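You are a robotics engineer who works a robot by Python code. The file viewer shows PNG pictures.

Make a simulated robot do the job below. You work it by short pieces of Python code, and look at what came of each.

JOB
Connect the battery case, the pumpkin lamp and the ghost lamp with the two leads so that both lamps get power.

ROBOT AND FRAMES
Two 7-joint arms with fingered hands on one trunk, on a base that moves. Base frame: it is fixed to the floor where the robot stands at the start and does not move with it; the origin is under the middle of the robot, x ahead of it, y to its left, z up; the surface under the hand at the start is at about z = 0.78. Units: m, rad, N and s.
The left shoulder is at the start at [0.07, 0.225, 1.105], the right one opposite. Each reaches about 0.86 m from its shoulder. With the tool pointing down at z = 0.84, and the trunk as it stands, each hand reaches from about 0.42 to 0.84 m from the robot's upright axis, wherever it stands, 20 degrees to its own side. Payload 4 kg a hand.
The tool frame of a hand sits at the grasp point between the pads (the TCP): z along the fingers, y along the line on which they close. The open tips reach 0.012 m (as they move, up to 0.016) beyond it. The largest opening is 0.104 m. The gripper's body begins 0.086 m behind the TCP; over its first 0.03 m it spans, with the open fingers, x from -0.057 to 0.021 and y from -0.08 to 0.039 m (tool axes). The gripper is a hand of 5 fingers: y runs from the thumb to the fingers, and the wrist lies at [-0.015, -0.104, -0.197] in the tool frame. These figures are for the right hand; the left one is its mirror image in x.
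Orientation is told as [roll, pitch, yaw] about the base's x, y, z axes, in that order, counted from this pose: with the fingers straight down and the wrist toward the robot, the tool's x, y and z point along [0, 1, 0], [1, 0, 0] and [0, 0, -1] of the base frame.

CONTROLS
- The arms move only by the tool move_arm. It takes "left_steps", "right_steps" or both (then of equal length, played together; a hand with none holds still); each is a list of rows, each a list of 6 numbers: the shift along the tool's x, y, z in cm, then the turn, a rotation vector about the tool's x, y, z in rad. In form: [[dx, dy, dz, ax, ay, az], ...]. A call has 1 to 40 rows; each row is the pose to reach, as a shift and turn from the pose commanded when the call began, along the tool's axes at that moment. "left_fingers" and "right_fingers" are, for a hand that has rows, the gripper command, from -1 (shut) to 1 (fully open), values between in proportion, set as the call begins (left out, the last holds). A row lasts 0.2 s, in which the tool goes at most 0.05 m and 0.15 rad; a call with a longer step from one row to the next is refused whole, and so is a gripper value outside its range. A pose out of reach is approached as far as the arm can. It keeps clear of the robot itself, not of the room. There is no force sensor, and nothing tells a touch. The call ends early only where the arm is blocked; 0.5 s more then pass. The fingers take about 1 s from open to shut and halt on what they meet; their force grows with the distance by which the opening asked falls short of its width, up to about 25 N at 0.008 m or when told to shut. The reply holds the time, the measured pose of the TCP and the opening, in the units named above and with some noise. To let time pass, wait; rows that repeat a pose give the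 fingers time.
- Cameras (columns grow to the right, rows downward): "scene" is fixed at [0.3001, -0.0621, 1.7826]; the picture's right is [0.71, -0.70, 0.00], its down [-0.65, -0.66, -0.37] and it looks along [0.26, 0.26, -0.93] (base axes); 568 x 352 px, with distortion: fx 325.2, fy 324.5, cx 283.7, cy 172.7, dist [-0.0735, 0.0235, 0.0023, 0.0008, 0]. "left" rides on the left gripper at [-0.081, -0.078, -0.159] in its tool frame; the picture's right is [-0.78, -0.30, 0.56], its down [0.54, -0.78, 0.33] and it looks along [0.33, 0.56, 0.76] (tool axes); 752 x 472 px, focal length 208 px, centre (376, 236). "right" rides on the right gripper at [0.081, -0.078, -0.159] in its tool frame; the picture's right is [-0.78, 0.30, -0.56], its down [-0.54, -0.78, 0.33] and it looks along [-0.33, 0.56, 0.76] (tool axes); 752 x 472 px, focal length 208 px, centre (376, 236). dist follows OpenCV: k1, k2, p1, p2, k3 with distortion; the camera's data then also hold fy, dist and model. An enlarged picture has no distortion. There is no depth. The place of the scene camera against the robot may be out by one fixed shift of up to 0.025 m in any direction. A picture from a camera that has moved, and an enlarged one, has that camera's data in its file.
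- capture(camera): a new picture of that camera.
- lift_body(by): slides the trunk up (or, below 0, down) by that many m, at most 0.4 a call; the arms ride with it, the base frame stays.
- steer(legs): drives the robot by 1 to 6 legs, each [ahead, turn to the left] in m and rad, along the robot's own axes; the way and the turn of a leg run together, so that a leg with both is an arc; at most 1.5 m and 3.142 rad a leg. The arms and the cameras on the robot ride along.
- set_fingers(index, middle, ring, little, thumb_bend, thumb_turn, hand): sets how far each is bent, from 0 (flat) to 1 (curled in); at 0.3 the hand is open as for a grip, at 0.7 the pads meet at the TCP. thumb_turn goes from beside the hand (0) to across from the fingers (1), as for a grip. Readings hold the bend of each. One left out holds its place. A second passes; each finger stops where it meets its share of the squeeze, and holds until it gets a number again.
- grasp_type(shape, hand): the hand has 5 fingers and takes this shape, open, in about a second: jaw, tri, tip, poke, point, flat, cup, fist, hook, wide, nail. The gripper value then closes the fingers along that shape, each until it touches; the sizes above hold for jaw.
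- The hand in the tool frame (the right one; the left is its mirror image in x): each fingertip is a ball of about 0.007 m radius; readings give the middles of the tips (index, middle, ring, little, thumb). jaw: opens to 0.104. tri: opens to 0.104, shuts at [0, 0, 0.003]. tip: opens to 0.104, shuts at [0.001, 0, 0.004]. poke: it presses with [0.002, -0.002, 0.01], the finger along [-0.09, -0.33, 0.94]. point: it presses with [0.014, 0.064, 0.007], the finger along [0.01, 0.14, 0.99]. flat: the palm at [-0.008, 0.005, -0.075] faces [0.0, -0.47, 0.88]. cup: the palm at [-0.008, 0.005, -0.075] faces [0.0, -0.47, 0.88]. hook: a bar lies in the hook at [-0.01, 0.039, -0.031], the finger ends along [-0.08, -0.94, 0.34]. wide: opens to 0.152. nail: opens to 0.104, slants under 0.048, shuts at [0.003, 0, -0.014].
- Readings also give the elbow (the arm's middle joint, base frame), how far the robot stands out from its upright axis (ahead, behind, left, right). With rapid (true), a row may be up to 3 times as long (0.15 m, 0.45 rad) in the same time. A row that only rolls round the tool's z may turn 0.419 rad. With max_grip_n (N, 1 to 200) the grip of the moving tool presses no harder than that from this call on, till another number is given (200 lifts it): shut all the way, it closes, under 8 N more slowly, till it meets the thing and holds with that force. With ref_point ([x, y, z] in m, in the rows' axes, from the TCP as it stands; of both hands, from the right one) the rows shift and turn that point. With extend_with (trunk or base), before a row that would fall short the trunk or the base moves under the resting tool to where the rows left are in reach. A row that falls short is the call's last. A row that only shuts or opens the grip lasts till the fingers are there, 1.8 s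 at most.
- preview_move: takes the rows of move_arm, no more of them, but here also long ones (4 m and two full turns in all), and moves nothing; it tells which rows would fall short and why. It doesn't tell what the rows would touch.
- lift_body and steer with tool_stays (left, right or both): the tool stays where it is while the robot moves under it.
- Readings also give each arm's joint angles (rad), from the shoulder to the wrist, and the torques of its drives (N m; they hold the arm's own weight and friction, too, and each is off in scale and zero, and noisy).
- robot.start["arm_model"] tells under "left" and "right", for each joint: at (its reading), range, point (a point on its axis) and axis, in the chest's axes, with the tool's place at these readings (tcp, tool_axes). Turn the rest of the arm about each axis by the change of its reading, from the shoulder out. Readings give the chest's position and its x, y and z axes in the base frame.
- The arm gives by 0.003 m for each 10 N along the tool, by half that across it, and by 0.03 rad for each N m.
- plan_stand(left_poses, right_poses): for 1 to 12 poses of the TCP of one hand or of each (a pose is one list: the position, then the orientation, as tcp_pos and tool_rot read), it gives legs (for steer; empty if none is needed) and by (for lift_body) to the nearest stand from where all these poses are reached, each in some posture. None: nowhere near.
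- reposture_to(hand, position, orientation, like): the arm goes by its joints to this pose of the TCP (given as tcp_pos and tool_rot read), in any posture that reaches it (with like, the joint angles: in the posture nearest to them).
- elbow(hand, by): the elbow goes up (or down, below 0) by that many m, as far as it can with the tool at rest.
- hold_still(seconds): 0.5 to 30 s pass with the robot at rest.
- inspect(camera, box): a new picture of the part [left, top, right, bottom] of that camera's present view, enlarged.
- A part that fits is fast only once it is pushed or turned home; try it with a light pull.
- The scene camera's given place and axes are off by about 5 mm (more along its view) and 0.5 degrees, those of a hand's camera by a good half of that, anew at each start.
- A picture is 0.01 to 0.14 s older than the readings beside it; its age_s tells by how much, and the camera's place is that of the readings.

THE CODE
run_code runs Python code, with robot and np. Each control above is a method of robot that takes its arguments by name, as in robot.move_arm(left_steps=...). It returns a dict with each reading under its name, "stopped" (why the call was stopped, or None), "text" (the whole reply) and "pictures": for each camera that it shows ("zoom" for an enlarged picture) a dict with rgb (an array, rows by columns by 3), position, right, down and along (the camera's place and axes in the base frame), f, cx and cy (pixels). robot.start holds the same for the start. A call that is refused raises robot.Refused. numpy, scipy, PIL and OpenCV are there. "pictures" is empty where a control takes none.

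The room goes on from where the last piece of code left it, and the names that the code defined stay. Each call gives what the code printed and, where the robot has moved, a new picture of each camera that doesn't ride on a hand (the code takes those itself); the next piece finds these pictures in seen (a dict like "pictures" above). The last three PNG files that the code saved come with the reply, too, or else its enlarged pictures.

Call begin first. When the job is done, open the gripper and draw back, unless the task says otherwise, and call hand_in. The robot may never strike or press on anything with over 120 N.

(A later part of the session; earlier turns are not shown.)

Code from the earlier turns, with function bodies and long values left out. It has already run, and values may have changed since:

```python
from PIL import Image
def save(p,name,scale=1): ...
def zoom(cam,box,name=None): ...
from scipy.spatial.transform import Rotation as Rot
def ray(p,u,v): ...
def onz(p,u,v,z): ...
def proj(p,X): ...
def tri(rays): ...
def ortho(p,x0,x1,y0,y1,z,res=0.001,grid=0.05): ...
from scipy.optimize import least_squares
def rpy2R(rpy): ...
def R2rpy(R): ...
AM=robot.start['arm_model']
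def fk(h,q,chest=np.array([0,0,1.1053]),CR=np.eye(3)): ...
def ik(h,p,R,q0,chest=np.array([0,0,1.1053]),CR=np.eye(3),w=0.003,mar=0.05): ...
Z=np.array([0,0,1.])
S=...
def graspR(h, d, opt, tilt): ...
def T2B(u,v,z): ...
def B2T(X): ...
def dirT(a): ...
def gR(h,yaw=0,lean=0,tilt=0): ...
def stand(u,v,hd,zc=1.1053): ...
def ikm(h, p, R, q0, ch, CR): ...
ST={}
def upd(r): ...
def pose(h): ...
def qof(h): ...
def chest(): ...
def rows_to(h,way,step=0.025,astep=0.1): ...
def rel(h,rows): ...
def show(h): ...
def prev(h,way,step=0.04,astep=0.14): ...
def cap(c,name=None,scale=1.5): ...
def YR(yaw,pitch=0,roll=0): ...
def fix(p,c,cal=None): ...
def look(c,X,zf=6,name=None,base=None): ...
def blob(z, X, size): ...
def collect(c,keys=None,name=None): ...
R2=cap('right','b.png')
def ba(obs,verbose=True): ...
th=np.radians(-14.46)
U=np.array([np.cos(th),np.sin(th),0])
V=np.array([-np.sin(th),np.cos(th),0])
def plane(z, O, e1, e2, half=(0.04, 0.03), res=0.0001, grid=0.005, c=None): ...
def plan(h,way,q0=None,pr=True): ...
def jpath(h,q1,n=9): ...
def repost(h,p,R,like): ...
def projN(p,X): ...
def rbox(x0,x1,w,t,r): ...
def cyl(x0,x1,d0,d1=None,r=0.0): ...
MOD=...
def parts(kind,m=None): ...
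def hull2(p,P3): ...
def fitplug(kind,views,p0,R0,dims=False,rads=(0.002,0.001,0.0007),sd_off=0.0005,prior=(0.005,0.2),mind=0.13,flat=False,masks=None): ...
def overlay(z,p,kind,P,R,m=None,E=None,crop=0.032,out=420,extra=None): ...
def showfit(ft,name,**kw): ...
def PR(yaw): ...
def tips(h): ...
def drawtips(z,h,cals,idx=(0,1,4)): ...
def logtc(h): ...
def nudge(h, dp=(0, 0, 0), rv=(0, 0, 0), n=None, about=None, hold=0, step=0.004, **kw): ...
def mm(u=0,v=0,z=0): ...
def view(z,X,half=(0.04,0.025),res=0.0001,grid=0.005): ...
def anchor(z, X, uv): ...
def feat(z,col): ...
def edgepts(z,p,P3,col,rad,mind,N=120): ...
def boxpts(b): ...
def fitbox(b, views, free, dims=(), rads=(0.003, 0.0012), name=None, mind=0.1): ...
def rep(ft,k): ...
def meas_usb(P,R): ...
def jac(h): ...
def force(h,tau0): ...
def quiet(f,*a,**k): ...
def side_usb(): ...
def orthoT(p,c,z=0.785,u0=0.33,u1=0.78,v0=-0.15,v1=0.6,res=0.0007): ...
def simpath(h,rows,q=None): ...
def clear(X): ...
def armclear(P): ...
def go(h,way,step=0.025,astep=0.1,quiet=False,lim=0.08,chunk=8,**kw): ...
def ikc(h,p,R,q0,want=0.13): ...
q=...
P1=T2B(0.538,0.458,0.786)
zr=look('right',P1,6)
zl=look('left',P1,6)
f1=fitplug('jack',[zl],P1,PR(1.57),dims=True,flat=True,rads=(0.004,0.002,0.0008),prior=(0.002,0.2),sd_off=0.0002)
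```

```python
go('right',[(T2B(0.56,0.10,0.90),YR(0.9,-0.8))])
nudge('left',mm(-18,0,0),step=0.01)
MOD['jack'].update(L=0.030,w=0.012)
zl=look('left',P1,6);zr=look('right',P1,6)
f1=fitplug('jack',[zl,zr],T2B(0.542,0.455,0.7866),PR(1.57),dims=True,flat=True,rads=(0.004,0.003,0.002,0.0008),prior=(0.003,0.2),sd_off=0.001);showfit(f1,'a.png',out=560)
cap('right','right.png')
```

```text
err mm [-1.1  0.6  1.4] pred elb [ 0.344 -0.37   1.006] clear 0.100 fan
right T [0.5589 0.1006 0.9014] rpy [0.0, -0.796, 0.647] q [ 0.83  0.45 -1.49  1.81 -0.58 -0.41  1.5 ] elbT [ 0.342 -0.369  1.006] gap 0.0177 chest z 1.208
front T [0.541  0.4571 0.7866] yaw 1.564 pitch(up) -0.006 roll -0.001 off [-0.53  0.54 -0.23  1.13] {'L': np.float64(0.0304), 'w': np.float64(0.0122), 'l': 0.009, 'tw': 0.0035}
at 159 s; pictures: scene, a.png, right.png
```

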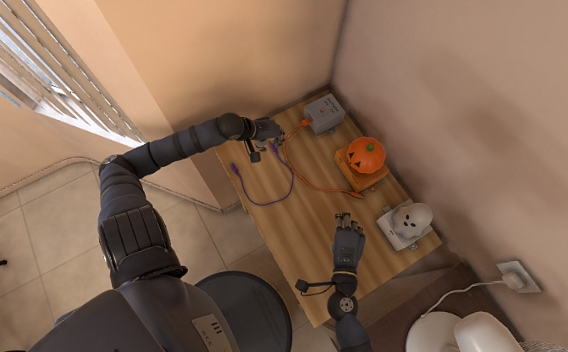

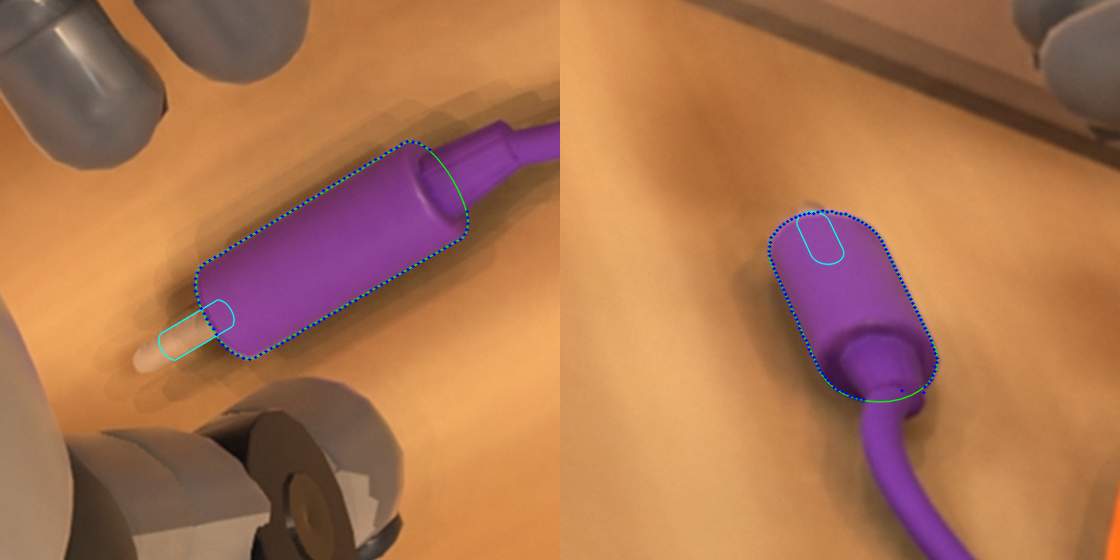

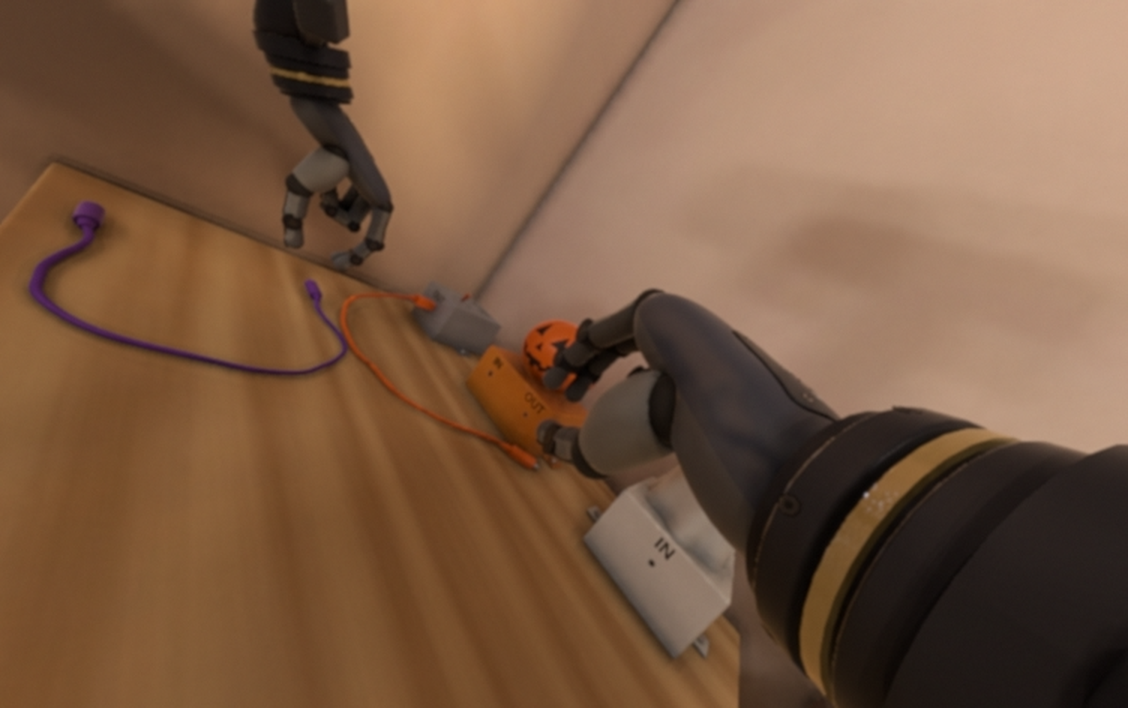

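```python
MOD['jack'].update(L=0.030,w=0.012,l=0.0125)
Pg=f1['P']-0.015*f1['R'][:,0];Pg[2]=0.7975
go('left',[(Pg+0.02*Z,YR(0)),(Pg,YR(0))],step=0.008)
def checkgrasp(h,o,Pg,d):
    z=look(o,Pg,6)
    if z is not None: Image.fromarray(view(z,Pg-0.008*Z,(0.04,0.025))).save('a.png')
    z=look(h,Pg,4);O=Pg.copy();O[2]=0.789;Image.fromarray(plane(z,O,-np.cross(Z,d),d,(0.04,0.035))).save('b.png')
    print(np.array([B2T(t) for t in tips(h)[[0,1,4]]]),ST[h+'_finger_gap'])
checkgrasp('left','right',Pg,V)
```

```text
err mm [ 0.5  1.4 -1.7] pred elb [0.126 0.473 0.998] clear 0.111 wall
left T [0.5414 0.4435 0.7958] rpy [0.0, 0.004, -0.254] q [-0.24  0.87  0.17  1.78  0.8  -0.96  0.12] elbT [0.125 0.47  0.999] gap 0.0268 chest z 1.208
[[0.5622 0.4338 0.7916]
 [0.5637 0.4526 0.7921]
 [0.519  0.4438 0.7929]] 0.0268
at 161 s; pictures: scene, a.png, b.png
```

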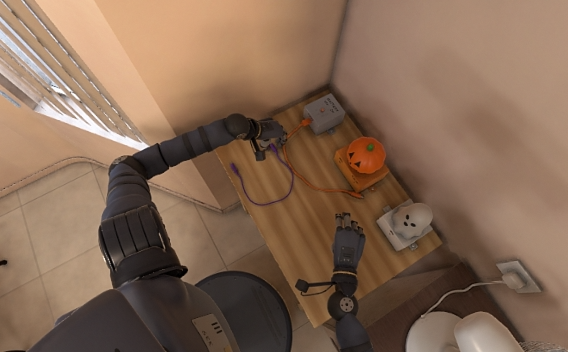

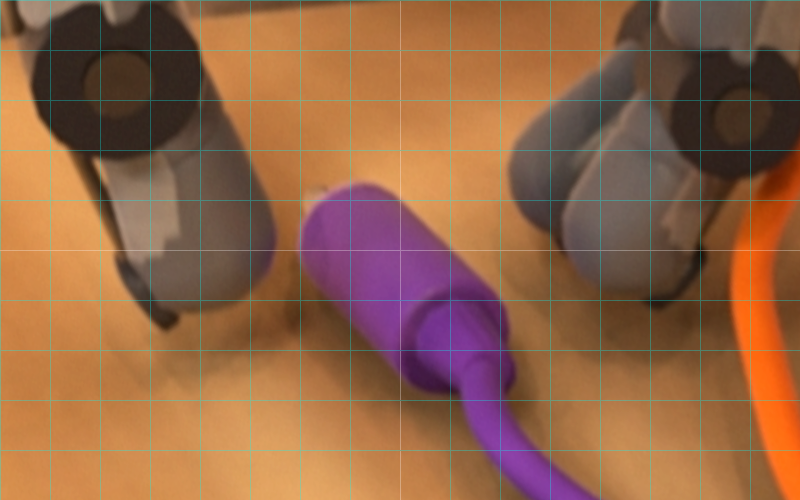

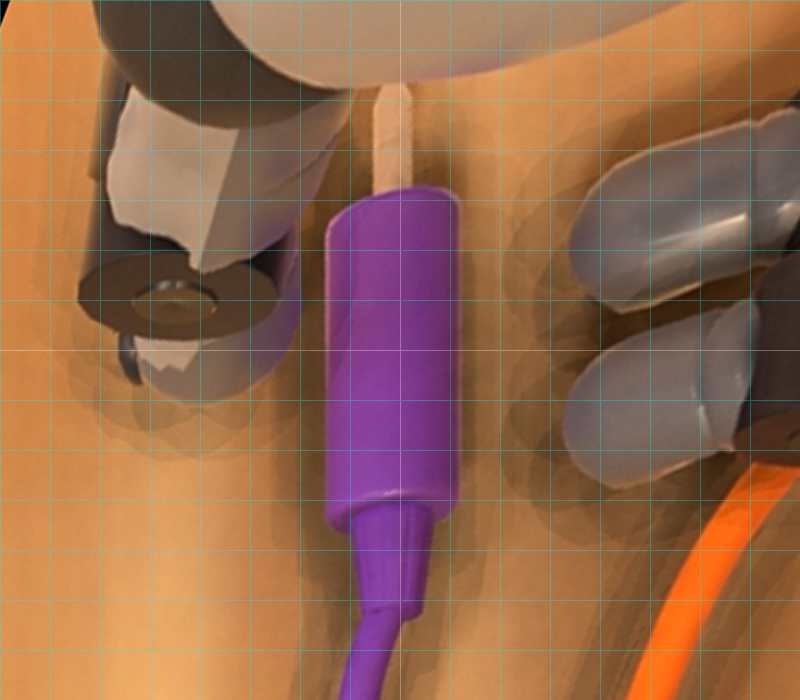

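```python
tauL=np.array(ST['left_joint torques'])
nudge('left',mm(-0.7,0,-4),step=0.002,hold=1);print(force('left',tauL))
nudge('left',n=3,left_fingers=-1,max_grip_n=5)
print(ST['left_finger_gap'],ST['left_fingertips'])
z=look('right',Pg,6);i1=view(z,Pg-0.008*Z,(0.04,0.025))
nudge('left',n=2,left_fingers=-1,max_grip_n=10)
nudge('left',mm(0,0,24),step=0.006)
print(ST['left_finger_gap'],ST['left_fingertips'])
p=pose('left')[0];z=look('right',p,6);i2=view(z,p-0.004*Z,(0.04,0.025))
Image.fromarray(np.concatenate([i1,i2],0)).save('a.png');look('left',p,5,'b.png')
```

```text
[ 1.1  0.1 -1.1]
0.0049 [[-0.009, 0.0086, 0.005], [0.0083, 0.0084, 0.0043], [0.0254, -0.0066, -0.0608], [0.0359, -0.008, -0.0667], [-0.0001, -0.0142, 0.0034]]
0.0046 [[-0.0089, 0.0077, 0.0032], [0.008, 0.0087, 0.0044], [0.0251, -0.0054, -0.0652], [0.0375, -0.0055, -0.0691], [-0.0003, -0.0123, 0.003]]
at 166 s; pictures: scene, a.png, b.png
```

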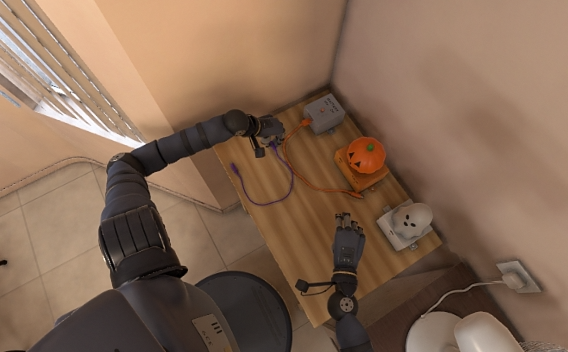

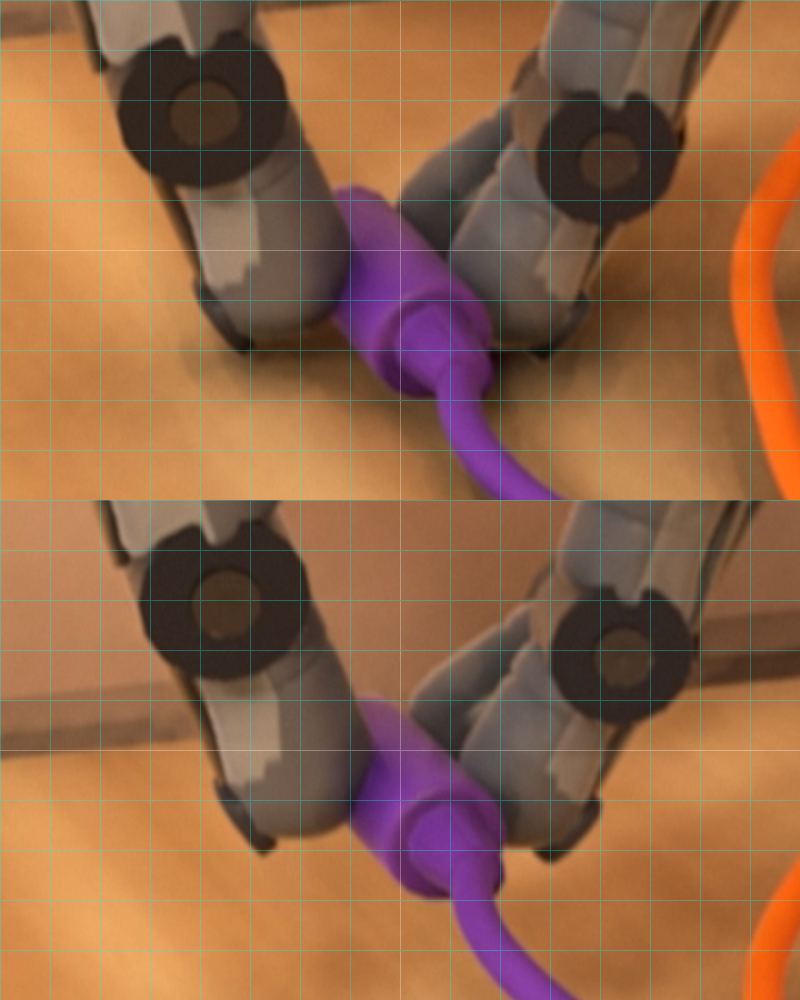

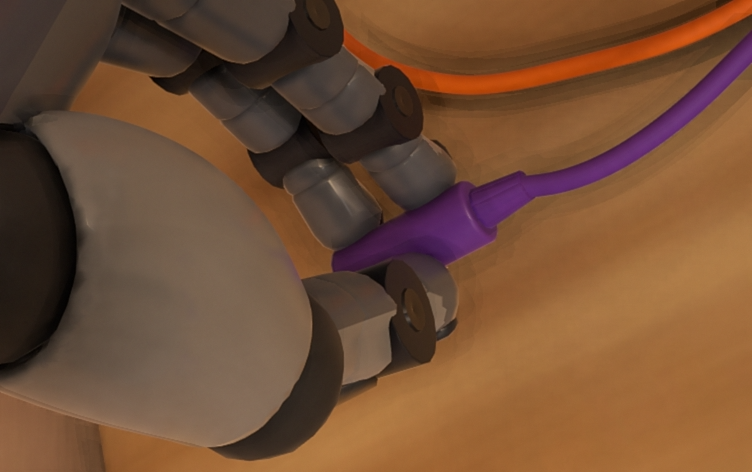

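```python
go('right',[(T2B(0.47,-0.03,0.97),YR(0.8,-0.7)),(T2B(0.38,-0.12,0.98),YR(0.8,-0.6))])
go('left',[(T2B(0.555,0.40,0.84),YR(-0.1)),(T2B(0.575,0.33,0.845),YR(-0.35)),(T2B(0.585,0.22,0.845),YR(-0.9))],step=0.015,astep=0.08)
cap('right','right.png')
```

```text
!! short [ 0.0596  0.0615 -0.0084] [ 0.0332 -0.0605  0.    ] ['right hand out of reach, approached as far as the arm can: row 2 (row 2: joint 4 at its end (1 is at the shoulder); short by 0.023 m and 0.017 rad)']
right T [ 0.4396 -0.0585  0.9716] rpy [-0.004, -0.669, 0.55] q [ 0.94  1.07 -1.62  2.51 -0.39 -0.64  1.4 ] elbT [ 0.249 -0.518  1.107] gap 0.0177 chest z 1.2113
err mm [0.1 2.  0.9] pred elb [0.253 0.438 0.989] clear 0.112 wall
left T [0.5851 0.222  0.8459] rpy [0.0, 0.0, -1.157] q [ 0.34  0.77 -0.36  1.79  1.12 -1.21 -0.45] elbT [0.254 0.437 0.988] gap 0.0046 chest z 1.2091
at 174 s; pictures: scene, right.png
```

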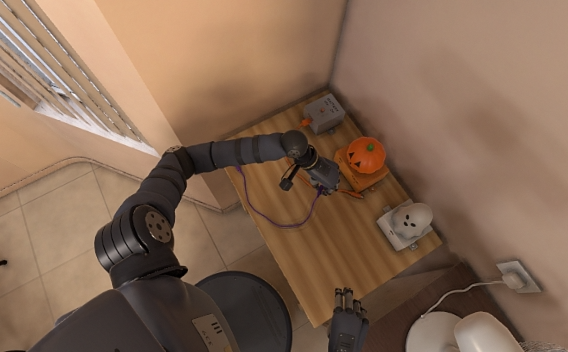

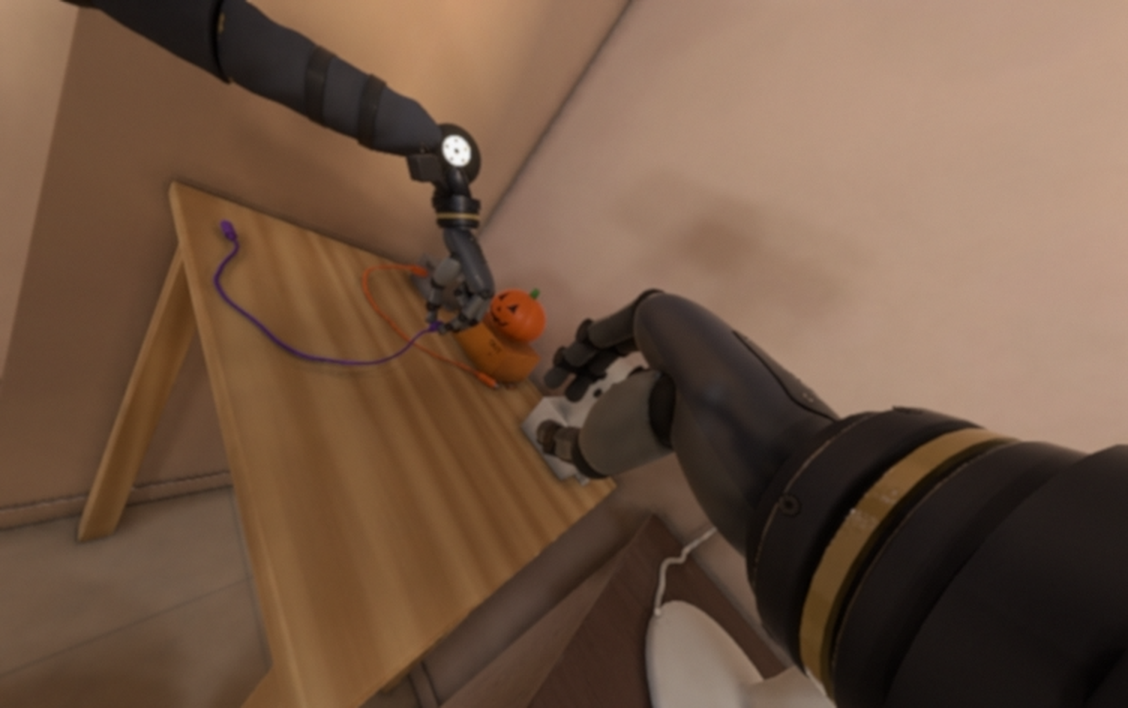

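```python
go('left',[(T2B(0.59,0.12,0.83),YR(-1.2)),(T2B(0.61,0.03,0.82),YR(-1.3))],step=0.015,astep=0.08)
cap('right','a.png');cap('left','b.png')
```

```text
err mm [0.3 0.1 0.2] pred elb [0.347 0.313 0.965] clear 0.147 wall
left T [0.6103 0.0301 0.8202] rpy [0.006, 0.003, -1.555] q [ 0.64  0.36 -0.69  1.49  1.04 -1.27 -0.65] elbT [0.348 0.31  0.966] gap 0.0051 chest z 1.2091
at 182 s; pictures: scene, a.png, b.png
```

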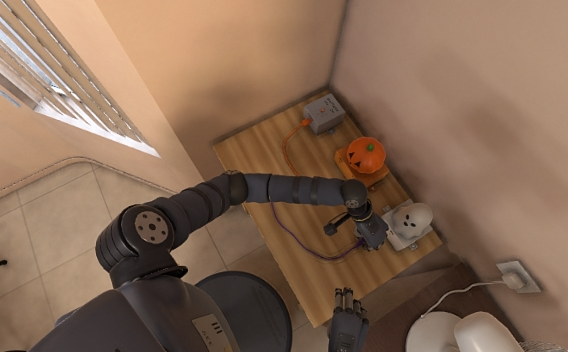

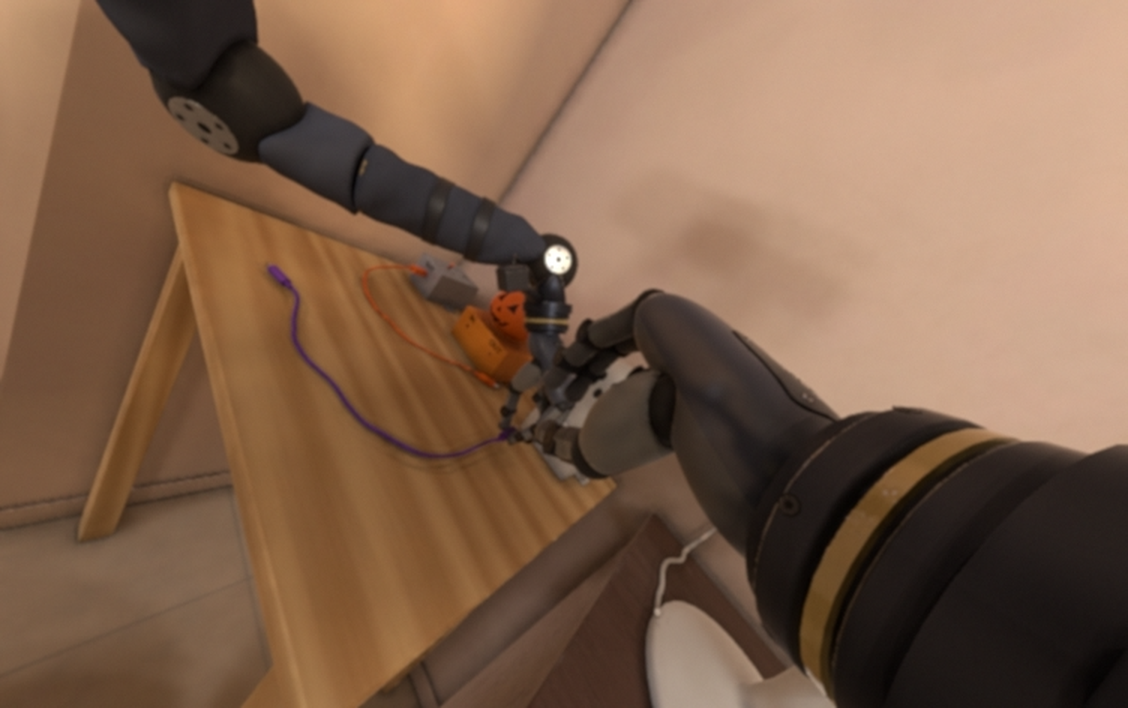

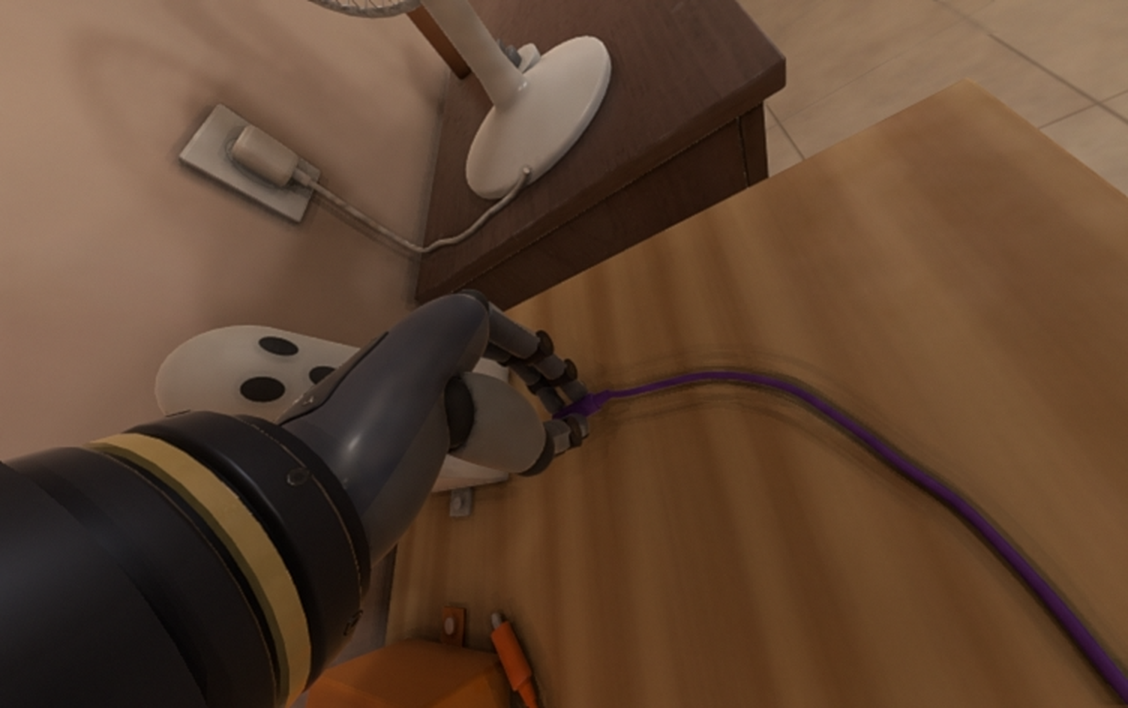

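```python
go('left',[(T2B(0.575,0.055,0.805),YR(-0.9)),(T2B(0.575,0.055,0.7935),YR(-0.9))],step=0.008,astep=0.06)
nudge('left',n=3,left_fingers=-0.72)
nudge('left',n=3,left_fingers=-0.3)
look('left',pose('left')[0],3,'a.png')
nudge('left',mm(0,0,60),step=0.015)
go('left',[(T2B(0.58,0.20,0.92),YR(-0.7,-0.3))])
Image.fromarray(orthoT(cap('left','left.png'),'left')).save('b.png')
```

```text
err mm [-1.  -1.1  0.1] pred elb [0.285 0.34  0.935] clear 0.168 table
left T [0.574  0.0539 0.7936] rpy [0.0, -0.001, -1.155] q [ 0.4   0.43 -0.64  1.75  0.71 -1.17 -0.19] elbT [0.285 0.341 0.934] gap 0.0051 chest z 1.2091
err mm [ 1.4 -1.  -1.5] pred elb [0.205 0.444 0.976] clear 0.151 wall
left T [0.5814 0.199  0.9185] rpy [0.0, -0.3, -0.946] q [ 0.13  0.78 -0.14  2.07  1.02 -1.01 -0.19] elbT [0.207 0.444 0.977] gap 0.0344 chest z 1.2102
at 191 s; pictures: scene, a.png, left.png, b.png
```

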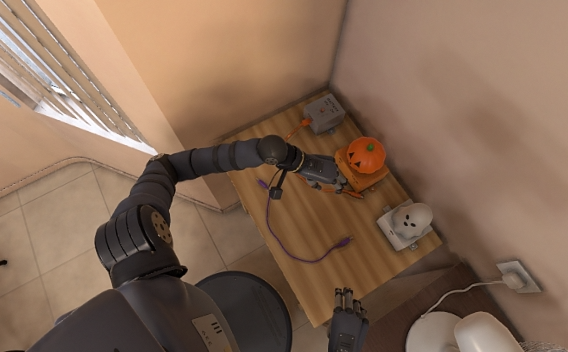

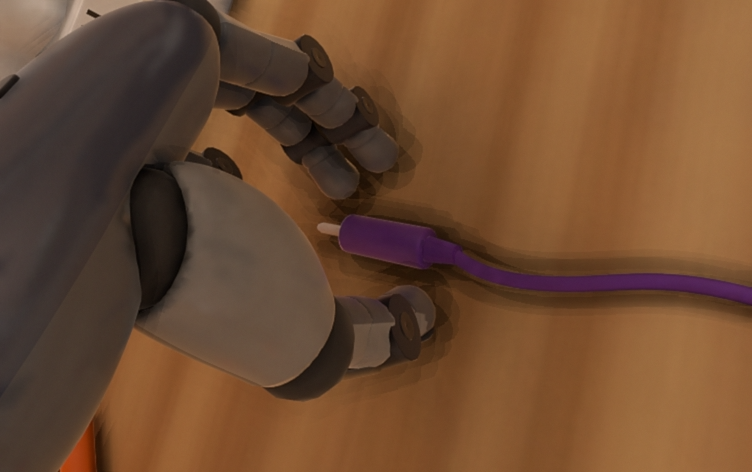

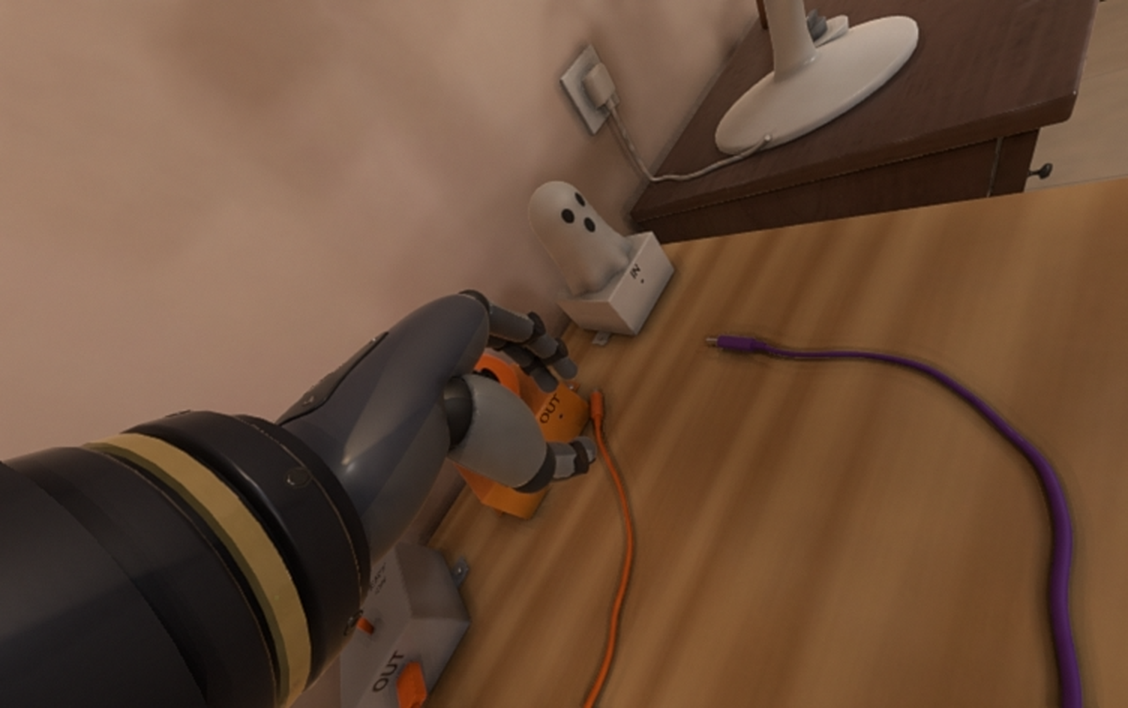

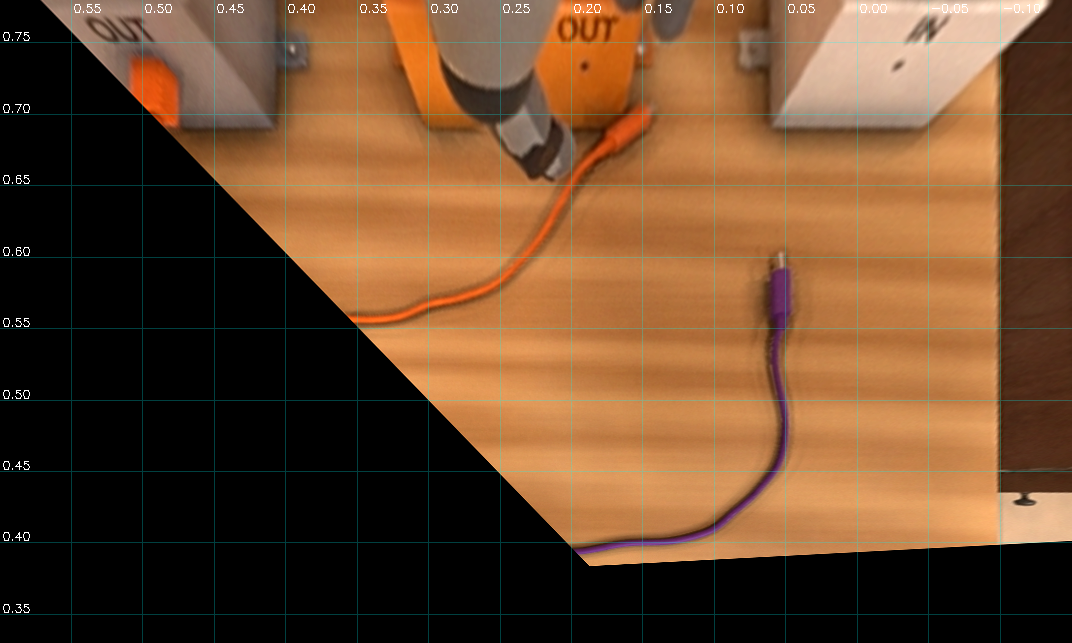

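```python
q0=np.array([1.3,0.3,-1.6,1.3,0.9,-1.6,2.2])
Pp=T2B(0.575,0.053,0.792)
for h,ln in(('right',-0.45),('left',0.45)):
    for p,R in [(Pp,gR(h,0)),(S['gin']-0.06*U,gR(h,0,ln)),(S['gin']-0.018*U,gR(h,0,ln)),(S['gin']-0.018*U,gR(h,0,0,0.08))]: ikc(h,p,R,q0)
A1=cap('left')
go('left',[(T2B(0.58,0.15,1.0),YR(-0.9,-0.9))])
A2=cap('left','a.png')
go('left',[(T2B(0.65,0.15,1.05),YR(-0.9,-0.9))])
A3=cap('left','b.png')
```

```text
right [0.575 0.053 0.792] [ 1.1  -0.39 -1.6   0.66  0.85 -1.88  2.62] e0.060 m0.01 elb [ 0.39 -0.1   1.07] wr [0.56 0.15 0.99] 0.182 fan
right [0.633 0.004 0.821] [ 0.89 -0.11 -0.88  1.03  0.44 -1.85  2.29] e0.001 m0.15 elb [ 0.39 -0.19  1.01] wr [0.62 0.01 1.04] 0.120 fan
right [0.675 0.004 0.821] [ 1.   -0.21 -0.82  0.72  0.41 -1.72  2.19] e0.001 m0.19 elb [ 0.4  -0.16  1.05] wr [0.66 0.01 1.04] 0.120 fan
right [0.675 0.004 0.821] [ 1.21 -0.39 -1.58  0.41  0.81 -1.71  2.41] e0.139 m0.01 elb [ 0.41 -0.1   1.1 ] wr [0.63 0.1  1.02] 0.172 fan
left [0.575 0.053 0.792] [ 1.41  0.04 -2.08  1.25  1.41 -1.66  2.91] e0.002 m0.10 elb [0.47 0.2  1.15] wr [ 0.56 -0.05  0.99] 0.153 cab
left [0.633 0.004 0.821] [ 1.18  0.21 -1.48  1.21  1.11 -1.62  2.63] e0.000 m0.37 elb [0.45 0.25 1.09] wr [ 0.62 -0.    1.04] 0.216 fan
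left [0.675 0.004 0.821] [ 1.19  0.12 -1.42  0.97  1.08 -1.59  2.47] e0.000 m0.41 elb [0.45 0.22 1.09] wr [ 0.66 -0.    1.04] 0.210 back
left [0.675 0.004 0.821] [ 1.32 -0.22 -1.93  0.6   1.24 -1.68  2.55] e0.003 m0.18 elb [0.45 0.11 1.13] wr [ 0.64 -0.1   1.02] 0.120 fan
err mm [ 1.4 -0.3  1.9] pred elb [0.171 0.41  0.942] clear 0.154 wall
left T [0.5814 0.1497 1.0019] rpy [-0.001, -0.897, -1.151] q [-0.01  0.6   0.04  2.04  1.69 -0.72 -0.91] elbT [0.174 0.404 0.94 ] gap 0.0344 chest z 1.2099
err mm [-2.   1.1  0.9] pred elb [0.253 0.403 0.959] clear 0.176 wall
left T [0.648  0.1511 1.0509] rpy [-0.005, -0.895, -1.148] q [ 0.3   0.62 -0.07  1.87  1.64 -0.77 -0.78] elbT [0.252 0.401 0.959] gap 0.0344 chest z 1.2098
at 194 s; pictures: scene, a.png, b.png
```

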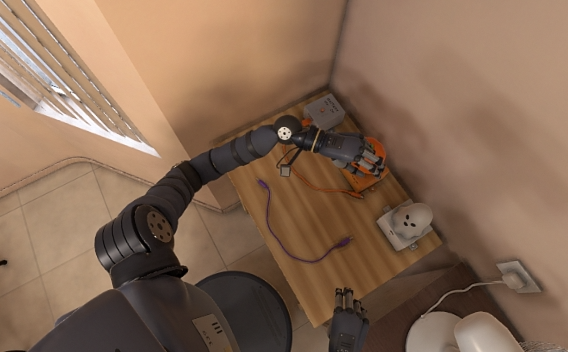

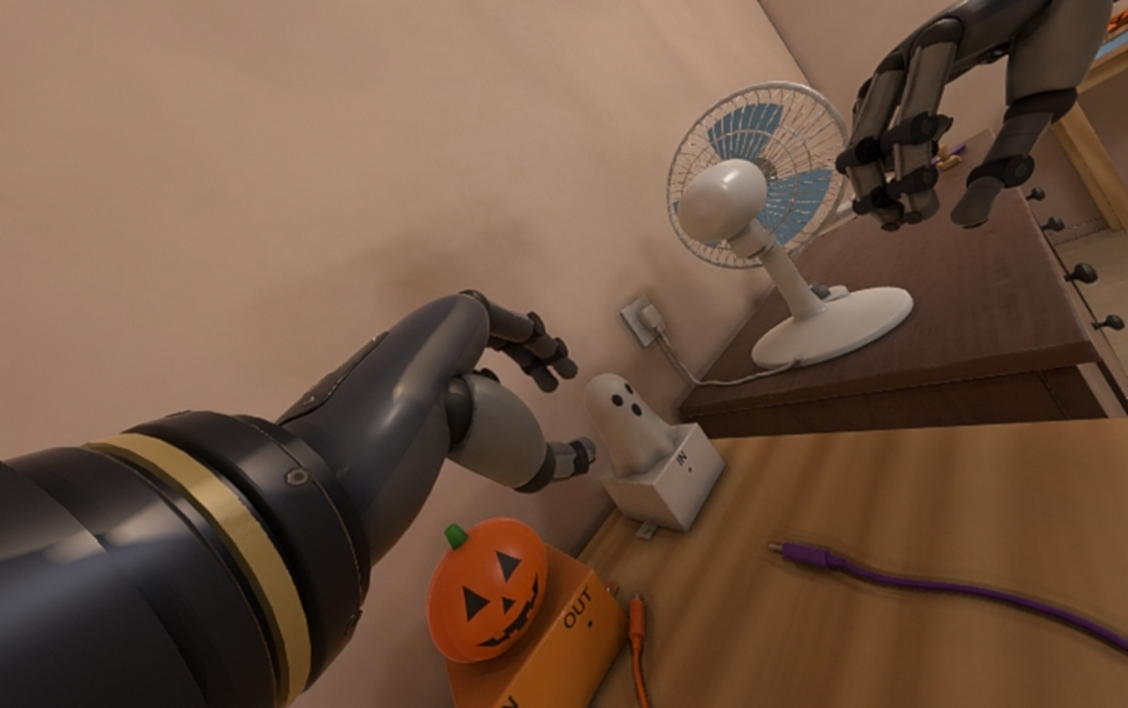

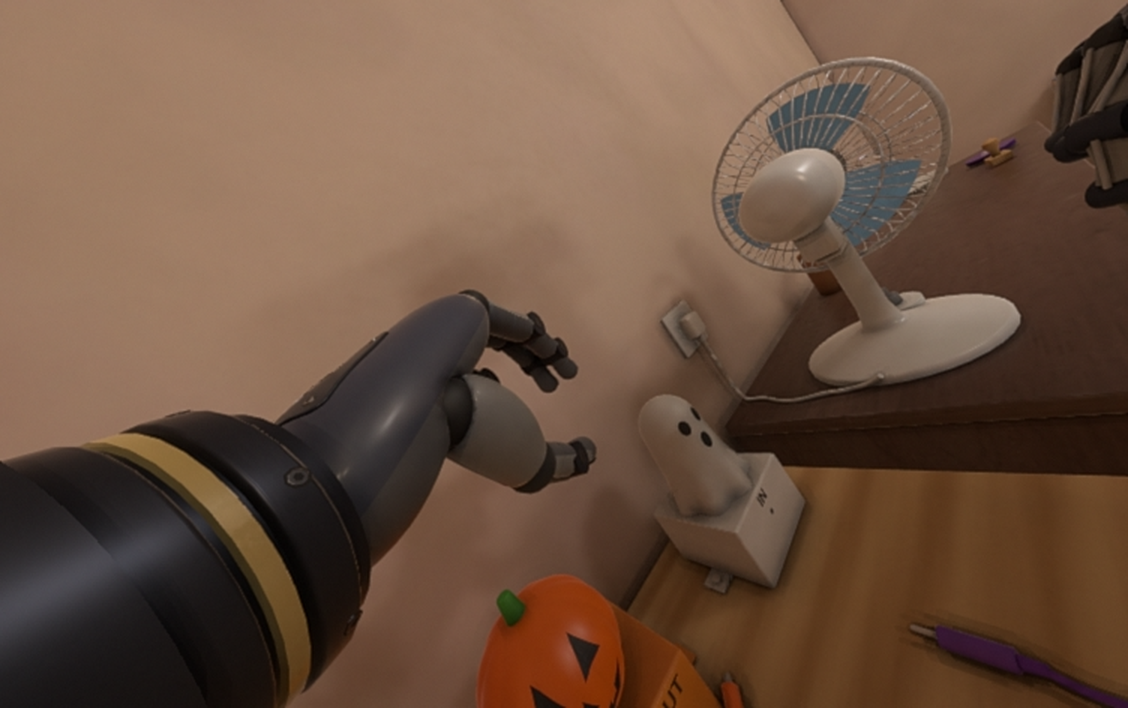

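```python
a2,a3=fix(A2,'left'),fix(A3,'left')
for k,(l,r_) in {'motor':((722,199),(792,194)),'guard':((757,175),(831,165)),'foot':((806,310),(880,320)),'cordin':((800,363),(881,378)),'ghost eye':((617,400),(684,428))}.items():
    X,e=tri([ray(a2,l[0]/1.5,l[1]/1.5),ray(a3,r_[0]/1.5,r_[1]/1.5)]);print(k,B2T(X),e)
    if k=='guard':
        Vp=X@V
        for uv in [(950,130),(713,195),(860,58),(800,271)]:
            o,dd=ray(a3,uv[0]/1.5,uv[1]/1.5);print('  rim',B2T(o+dd*((Vp-o@V)/(dd@V))))
r2=fix(R2,'right');print(B2T(tri([ray(a3,831/1.5,165/1.5),ray(r2,745/1.5,345/1.5)])[0]))
for hd in [0.1,0.2]:
    ch,CR=stand(0.063,-0.003,hd,1.21);print(hd)
    for p,R in [(Pp,gR('right',0)),(S['gin']-0.06*U,gR('right',0,-0.3)),(S['gin']-0.018*U,gR('right',0,-0.3)),(S['gin']-0.018*U,gR('right',0,0))]:
        q,e,m=ikm('right',p,R,q0,ch,CR);P=fk('right',q,ch,CR)[2];print('   ',q.round(2),'e%.2f m%.2f'%(e,m),'elb',B2T(P[3]).round(2))
```

```text
motor [ 0.6198 -0.2591  1.0681] [0.0006628006788427817, 0.0006628006788429524]
guard [ 0.5903 -0.3192  1.0685] [0.0002987230377325754, 0.00029872303773248633]
  rim [ 0.5038 -0.3192  1.0311]
  rim [ 0.7203 -0.3192  1.1329]
  rim [ 0.5284 -0.3192  1.1473]
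  rim [ 0.678  -0.3192  0.9612]
foot [ 0.6257 -0.3026  0.8578] [0.0006623550508986014, 0.000662355050898837]
cordin [ 0.6334 -0.2196  0.8165] [0.0015427502627531249, 0.0015427502627531145]
ghost eye [0.7094 0.0248 0.9416] [9.591726722587707e-05, 9.591726722594719e-05]
[ 0.635  -0.4667  1.0687]
0.1
    [ 1.35 -0.23 -2.07  0.88  1.49 -1.7   2.85] e0.00 m0.16 elb [ 0.45 -0.1   1.13]
    [ 1.38  0.14 -1.82  1.14  1.37 -1.56  2.74] e0.00 m0.26 elb [ 0.48 -0.21  1.14]
    [ 1.37  0.05 -1.82  0.89  1.38 -1.53  2.57] e0.00 m0.43 elb [ 0.48 -0.18  1.14]
    [ 1.35 -0.25 -2.07  0.48  1.45 -1.67  2.46] e0.00 m0.15 elb [ 0.45 -0.09  1.13]
0.2
    [ 1.4  -0.09 -2.11  1.04  1.55 -1.67  2.95] e0.00 m0.06 elb [ 0.48 -0.1   1.14]
    [ 1.36  0.3  -1.78  1.28  1.33 -1.58  2.81] e0.00 m0.19 elb [ 0.5  -0.22  1.14]
    [ 1.38  0.23 -1.81  1.06  1.38 -1.54  2.66] e0.00 m0.34 elb [ 0.5  -0.2   1.14]
    [ 1.42 -0.05 -2.1   0.76  1.51 -1.66  2.61] e0.00 m0.35 elb [ 0.49 -0.11  1.15]
at 194 s; pictures: none, as the robot has not moved
```

```python
go('left',[(T2B(0.60,0.24,1.0),YR(-0.8,-0.8))])
upd(robot.steer(legs=[[0,0.16]]));print(ST['robot x, y, heading'][2]-th);show('left');show('right')
def clear(X):
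    u,v,z=X
    def bx(lo,hi): return np.linalg.norm(np.maximum(0,np.maximum(np.array(lo)-X,X-np.array(hi))))
    dw=bx((0.275,0.578,0),(2,2,3));a=np.array([0.275,0.578]);b=np.array([-0.21,1.17]);t=np.clip((X[:2]-a)@(b-a)/((b-a)@(b-a)),0,1)
    return {'wall':min(dw,np.linalg.norm(X[:2]-a-t*(b-a))),'back':0.87-u,'table':bx((0.365,-0.105,0),(0.86,0.56,0.781)),'cab':bx((0.42,-1.2,0),(0.87,-0.14,0.865)),
            'fan':min(bx((0.47,-0.55,0.86),(0.80,-0.32,1.22)),bx((0.565,-0.36,0.86),(0.68,-0.20,1.13)))}
wR=[(T2B(0.52,0.0,0.96),YR(0.3,-0.3)),(T2B(0.56,0.02,0.92),YR(-0.5,0)),(T2B(0.575,0.053,0.86),gR('right',0))]
for q,P,e in simpath('right',rows_to('right',wR))[::3]: print(q.round(2),B2T(P[3]).round(2),B2T(P[5]).round(2),'%.3f %s'%armclear(P),round(e,4))
```

```text
err mm [-0.5 -0.4 -3.4] pred elb [0.169 0.438 0.964] clear 0.154 wall
left T [0.5995 0.2396 0.9966] rpy [0.008, -0.809, -1.064] q [-0.03  0.7   0.2   1.93  1.76 -0.81 -0.92] elbT [0.167 0.434 0.963] gap 0.0344 chest z 1.2099
0.11037460983838007
left T [0.5553 0.3213 0.9986] rpy [0.01, -0.806, -0.904] q [-0.03  0.7   0.19  1.93  1.75 -0.81 -0.92] elbT [0.1   0.445 0.961] gap 0.0344 chest z 1.2099
right T [0.4442 0.0001 0.9717] rpy [-0.004, -0.669, 0.71] q [ 0.94  1.07 -1.62  2.51 -0.38 -0.64  1.4 ] elbT [ 0.333 -0.482  1.109] gap 0.0177 chest z 1.2099
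[ 0.91  1.03 -1.56  2.5  -0.26 -0.75  1.33] [ 0.34 -0.47  1.09] [ 0.34 -0.16  1.07] 0.131 fan 0.0042
[ 0.86  0.85 -1.4   2.5  -0.02 -1.16  1.23] [ 0.36 -0.43  1.06] [ 0.34 -0.12  1.09] 0.107 fan 0.0
[ 0.92  0.65 -1.35  2.41  0.13 -1.52  1.27] [ 0.4  -0.38  1.05] [ 0.36 -0.08  1.11] 0.071 fan 0.0
[ 0.93  0.49 -1.3   2.27  0.19 -1.78  1.38] [ 0.42 -0.33  1.03] [ 0.38 -0.03  1.12] 0.054 fan 0.0
[ 0.91  0.35 -1.24  2.1   0.21 -1.96  1.5 ] [ 0.42 -0.29  1.02] [0.41 0.01 1.12] 0.059 fan 0.0
[ 1.19  0.29 -1.47  1.91  0.59 -1.97  1.94] [ 0.46 -0.26  1.09] [0.45 0.05 1.12] 0.057 fan 0.0
[ 1.32  0.19 -1.61  1.72  0.83 -1.96  2.26] [ 0.48 -0.23  1.13] [0.47 0.08 1.11] 0.086 fan 0.0
[ 1.34  0.09 -1.66  1.53  0.97 -1.99  2.51] [ 0.48 -0.19  1.13] [0.5  0.11 1.09] 0.087 fan 0.0
[ 1.35 -0.01 -1.71  1.31  1.13 -1.98  2.71] [ 0.47 -0.16  1.13] [0.53 0.14 1.07] 0.098 fan 0.0
[ 1.31 -0.11 -1.69  1.07  1.22 -1.99  2.87] [ 0.47 -0.13  1.12] [0.56 0.16 1.06] 0.121 fan 0.0005
at 197 s; pictures: scene
```

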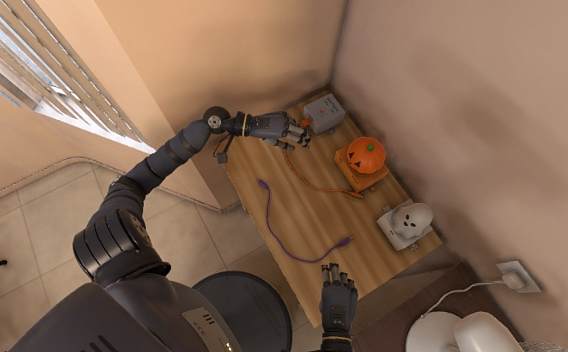

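```python
upd(robot.elbow(hand='right',by=-0.14));show('right')
wR=[(T2B(0.50,0.12,0.92),YR(0.6,-0.6)),(T2B(0.53,0.15,0.89),YR(0,-0.3)),(T2B(0.55,0.11,0.87),YR(-0.7,0)),(T2B(0.575,0.06,0.85),gR('right',0))]
for q,P,e in simpath('right',rows_to('right',wR))[::3]: print(q.round(2),B2T(P[3]).round(2),B2T(P[5]).round(2),'%.3f %s'%armclear(P),round(e,4))
```

```text
right T [0.4439 0.0005 0.972 ] rpy [-0.003, -0.668, 0.71] q [ 0.02  0.78 -0.6   2.51  0.38 -0.64  0.29] elbT [ 0.205 -0.441  0.967] gap 0.0177 chest z 1.2114
[ 0.02  0.63 -0.64  2.47  0.27 -0.74  0.29] [ 0.2  -0.4   0.94] [ 0.34 -0.15  1.06] 0.198 cab 0.0
[ 0.01  0.26 -0.73  2.31 -0.09 -0.89  0.29] [ 0.19 -0.29  0.89] [ 0.34 -0.06  1.04] 0.180 cab 0.0
[-0.02 -0.04 -0.76  2.11 -0.42 -0.97  0.35] [ 0.16 -0.19  0.88] [0.34 0.02 1.03] 0.195 cab 0.0
[-0.04 -0.28 -0.75  1.96 -0.73 -1.12  0.47] [ 0.15 -0.11  0.9 ] [0.35 0.07 1.04] 0.220 table 0.0
[ 0.13 -0.36 -0.81  1.74 -0.86 -1.41  0.75] [ 0.2  -0.08  0.91] [0.37 0.13 1.05] 0.206 table 0.0
[ 0.27 -0.36 -0.82  1.63 -0.81 -1.67  1.  ] [ 0.24 -0.08  0.92] [0.4  0.15 1.06] 0.190 table 0.0
[ 0.38 -0.39 -0.76  1.51 -0.75 -1.85  1.19] [ 0.27 -0.07  0.94] [0.43 0.16 1.06] 0.184 cab 0.0
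[ 0.48 -0.39 -0.72  1.39 -0.66 -2.    1.42] [ 0.29 -0.07  0.95] [0.47 0.17 1.06] 0.170 cab 0.0023
[ 0.49 -0.39 -0.63  1.3  -0.68 -2.    1.64] [ 0.3  -0.07  0.95] [0.5  0.16 1.04] 0.168 cab 0.0284
[ 0.56 -0.39 -0.54  1.14 -0.62 -2.    1.89] [ 0.32 -0.07  0.97] [0.54 0.15 1.02] 0.162 cab 0.0523
at 199 s; pictures: scene
```

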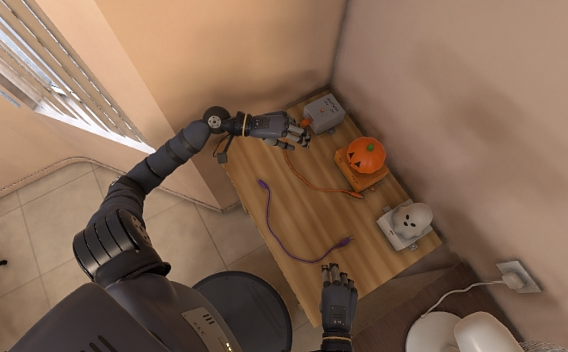

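```python
go('right',[(T2B(0.50,0.11,0.92),YR(0.6,-0.6)),(T2B(0.55,0.14,0.89),YR(-0.1,-0.2))],right_fingers=-0.45)
upd(robot.elbow(hand='right',by=0.16));show('right')
wR=[(T2B(0.56,0.10,0.87),YR(-0.8,0)),(T2B(0.575,0.06,0.85),gR('right',0))]
for q,P,e in simpath('right',rows_to('right',wR))[::3]: print(q.round(2),B2T(P[3]).round(2),B2T(P[5]).round(2),'%.3f %s'%armclear(P),round(e,4))
```

```text
err mm [ 1.6 -0.5  1.4] pred elb [ 0.236 -0.079  0.922] clear 0.179 cab
right T [0.5516 0.1395 0.8914] rpy [0.001, -0.197, -0.354] q [ 0.53 -0.16 -1.01  1.67 -0.43 -1.76  1.09] elbT [ 0.323 -0.133  0.938] gap 0.0278 chest z 1.2103
right T [0.552  0.1393 0.8902] rpy [0.003, -0.2, -0.353] q [ 1.23  0.   -1.7   1.67  0.41 -1.76  1.87] elbT [ 0.464 -0.165  1.097] gap 0.0278 chest z 1.211
[ 1.21 -0.01 -1.67  1.64  0.43 -1.81  1.91] [ 0.46 -0.16  1.09] [0.41 0.14 1.06] 0.110 fan 0.0
[ 1.15 -0.04 -1.58  1.53  0.49 -1.92  2.03] [ 0.45 -0.15  1.08] [0.44 0.16 1.07] 0.120 fan 0.0
[ 1.16 -0.06 -1.55  1.42  0.63 -1.98  2.2 ] [ 0.45 -0.15  1.08] [0.47 0.16 1.07] 0.123 fan 0.0
[ 1.24 -0.08 -1.63  1.3   0.87 -1.97  2.46] [ 0.46 -0.14  1.1 ] [0.49 0.17 1.06] 0.122 fan 0.0
[ 1.26 -0.11 -1.65  1.16  1.01 -1.99  2.66] [ 0.46 -0.13  1.11] [0.53 0.17 1.05] 0.127 fan 0.0
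[ 1.27 -0.13 -1.67  1.02  1.17 -1.99  2.85] [ 0.46 -0.12  1.11] [0.56 0.16 1.05] 0.131 fan 0.0004
at 205 s; pictures: scene
```

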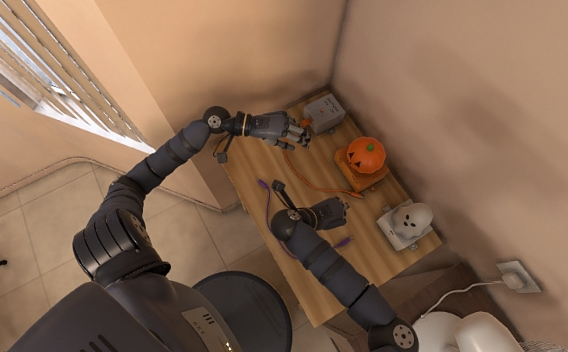

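```python
upd(robot.elbow(hand='right',by=0.04))
go('right',[(T2B(0.56,0.10,0.87),YR(-0.8,0)),(T2B(0.572,0.066,0.84),gR('right',0,0,0.04))])
go('left',[(T2B(0.56,0.28,0.875),YR(-0.75,-0.9))],left_fingers=-0.65)
cap('left','left.png')
Pp=T2B(0.591,0.053,0.7866)
zl=look('left',Pp-0.01*U,6);zr=look('right',Pp-0.01*U,6)
f1=fitplug('jack',[zr,zl],Pp,PR(0),flat=True,rads=(0.004,0.003,0.002,0.0008),prior=(0.003,0.2),sd_off=0.001);showfit(f1,'a.png',out=560)
```

```text
err mm [0.4 1.6 1.2] pred elb [ 0.454 -0.118  1.102] clear 0.103 fan
right T [0.5724 0.0676 0.8412] rpy [0.042, 0.006, -1.823] q [ 1.21 -0.14 -1.6   1.02  1.03 -2.02  2.86] elbT [ 0.451 -0.12   1.092] gap 0.0278 chest z 1.2095
err mm [-0.4  0.   2.9] pred elb [0.107 0.371 0.911] clear 0.119 wall
left T [0.5596 0.28   0.8779] rpy [0.006, -0.9, -1.01] q [-0.02  0.43  0.13  1.62  1.91 -0.96 -1.46] elbT [0.11  0.369 0.912] gap 0.0177 chest z 1.2095
front T [0.5857 0.0555 0.788 ] yaw 0.015 pitch(up) 0.003 roll -0.000 off [-0.92 -0.87  1.55  0.08] {'L': 0.03, 'w': 0.012, 'l': 0.0125, 'tw': 0.0035}
at 211 s; pictures: scene, left.png, a.png
```

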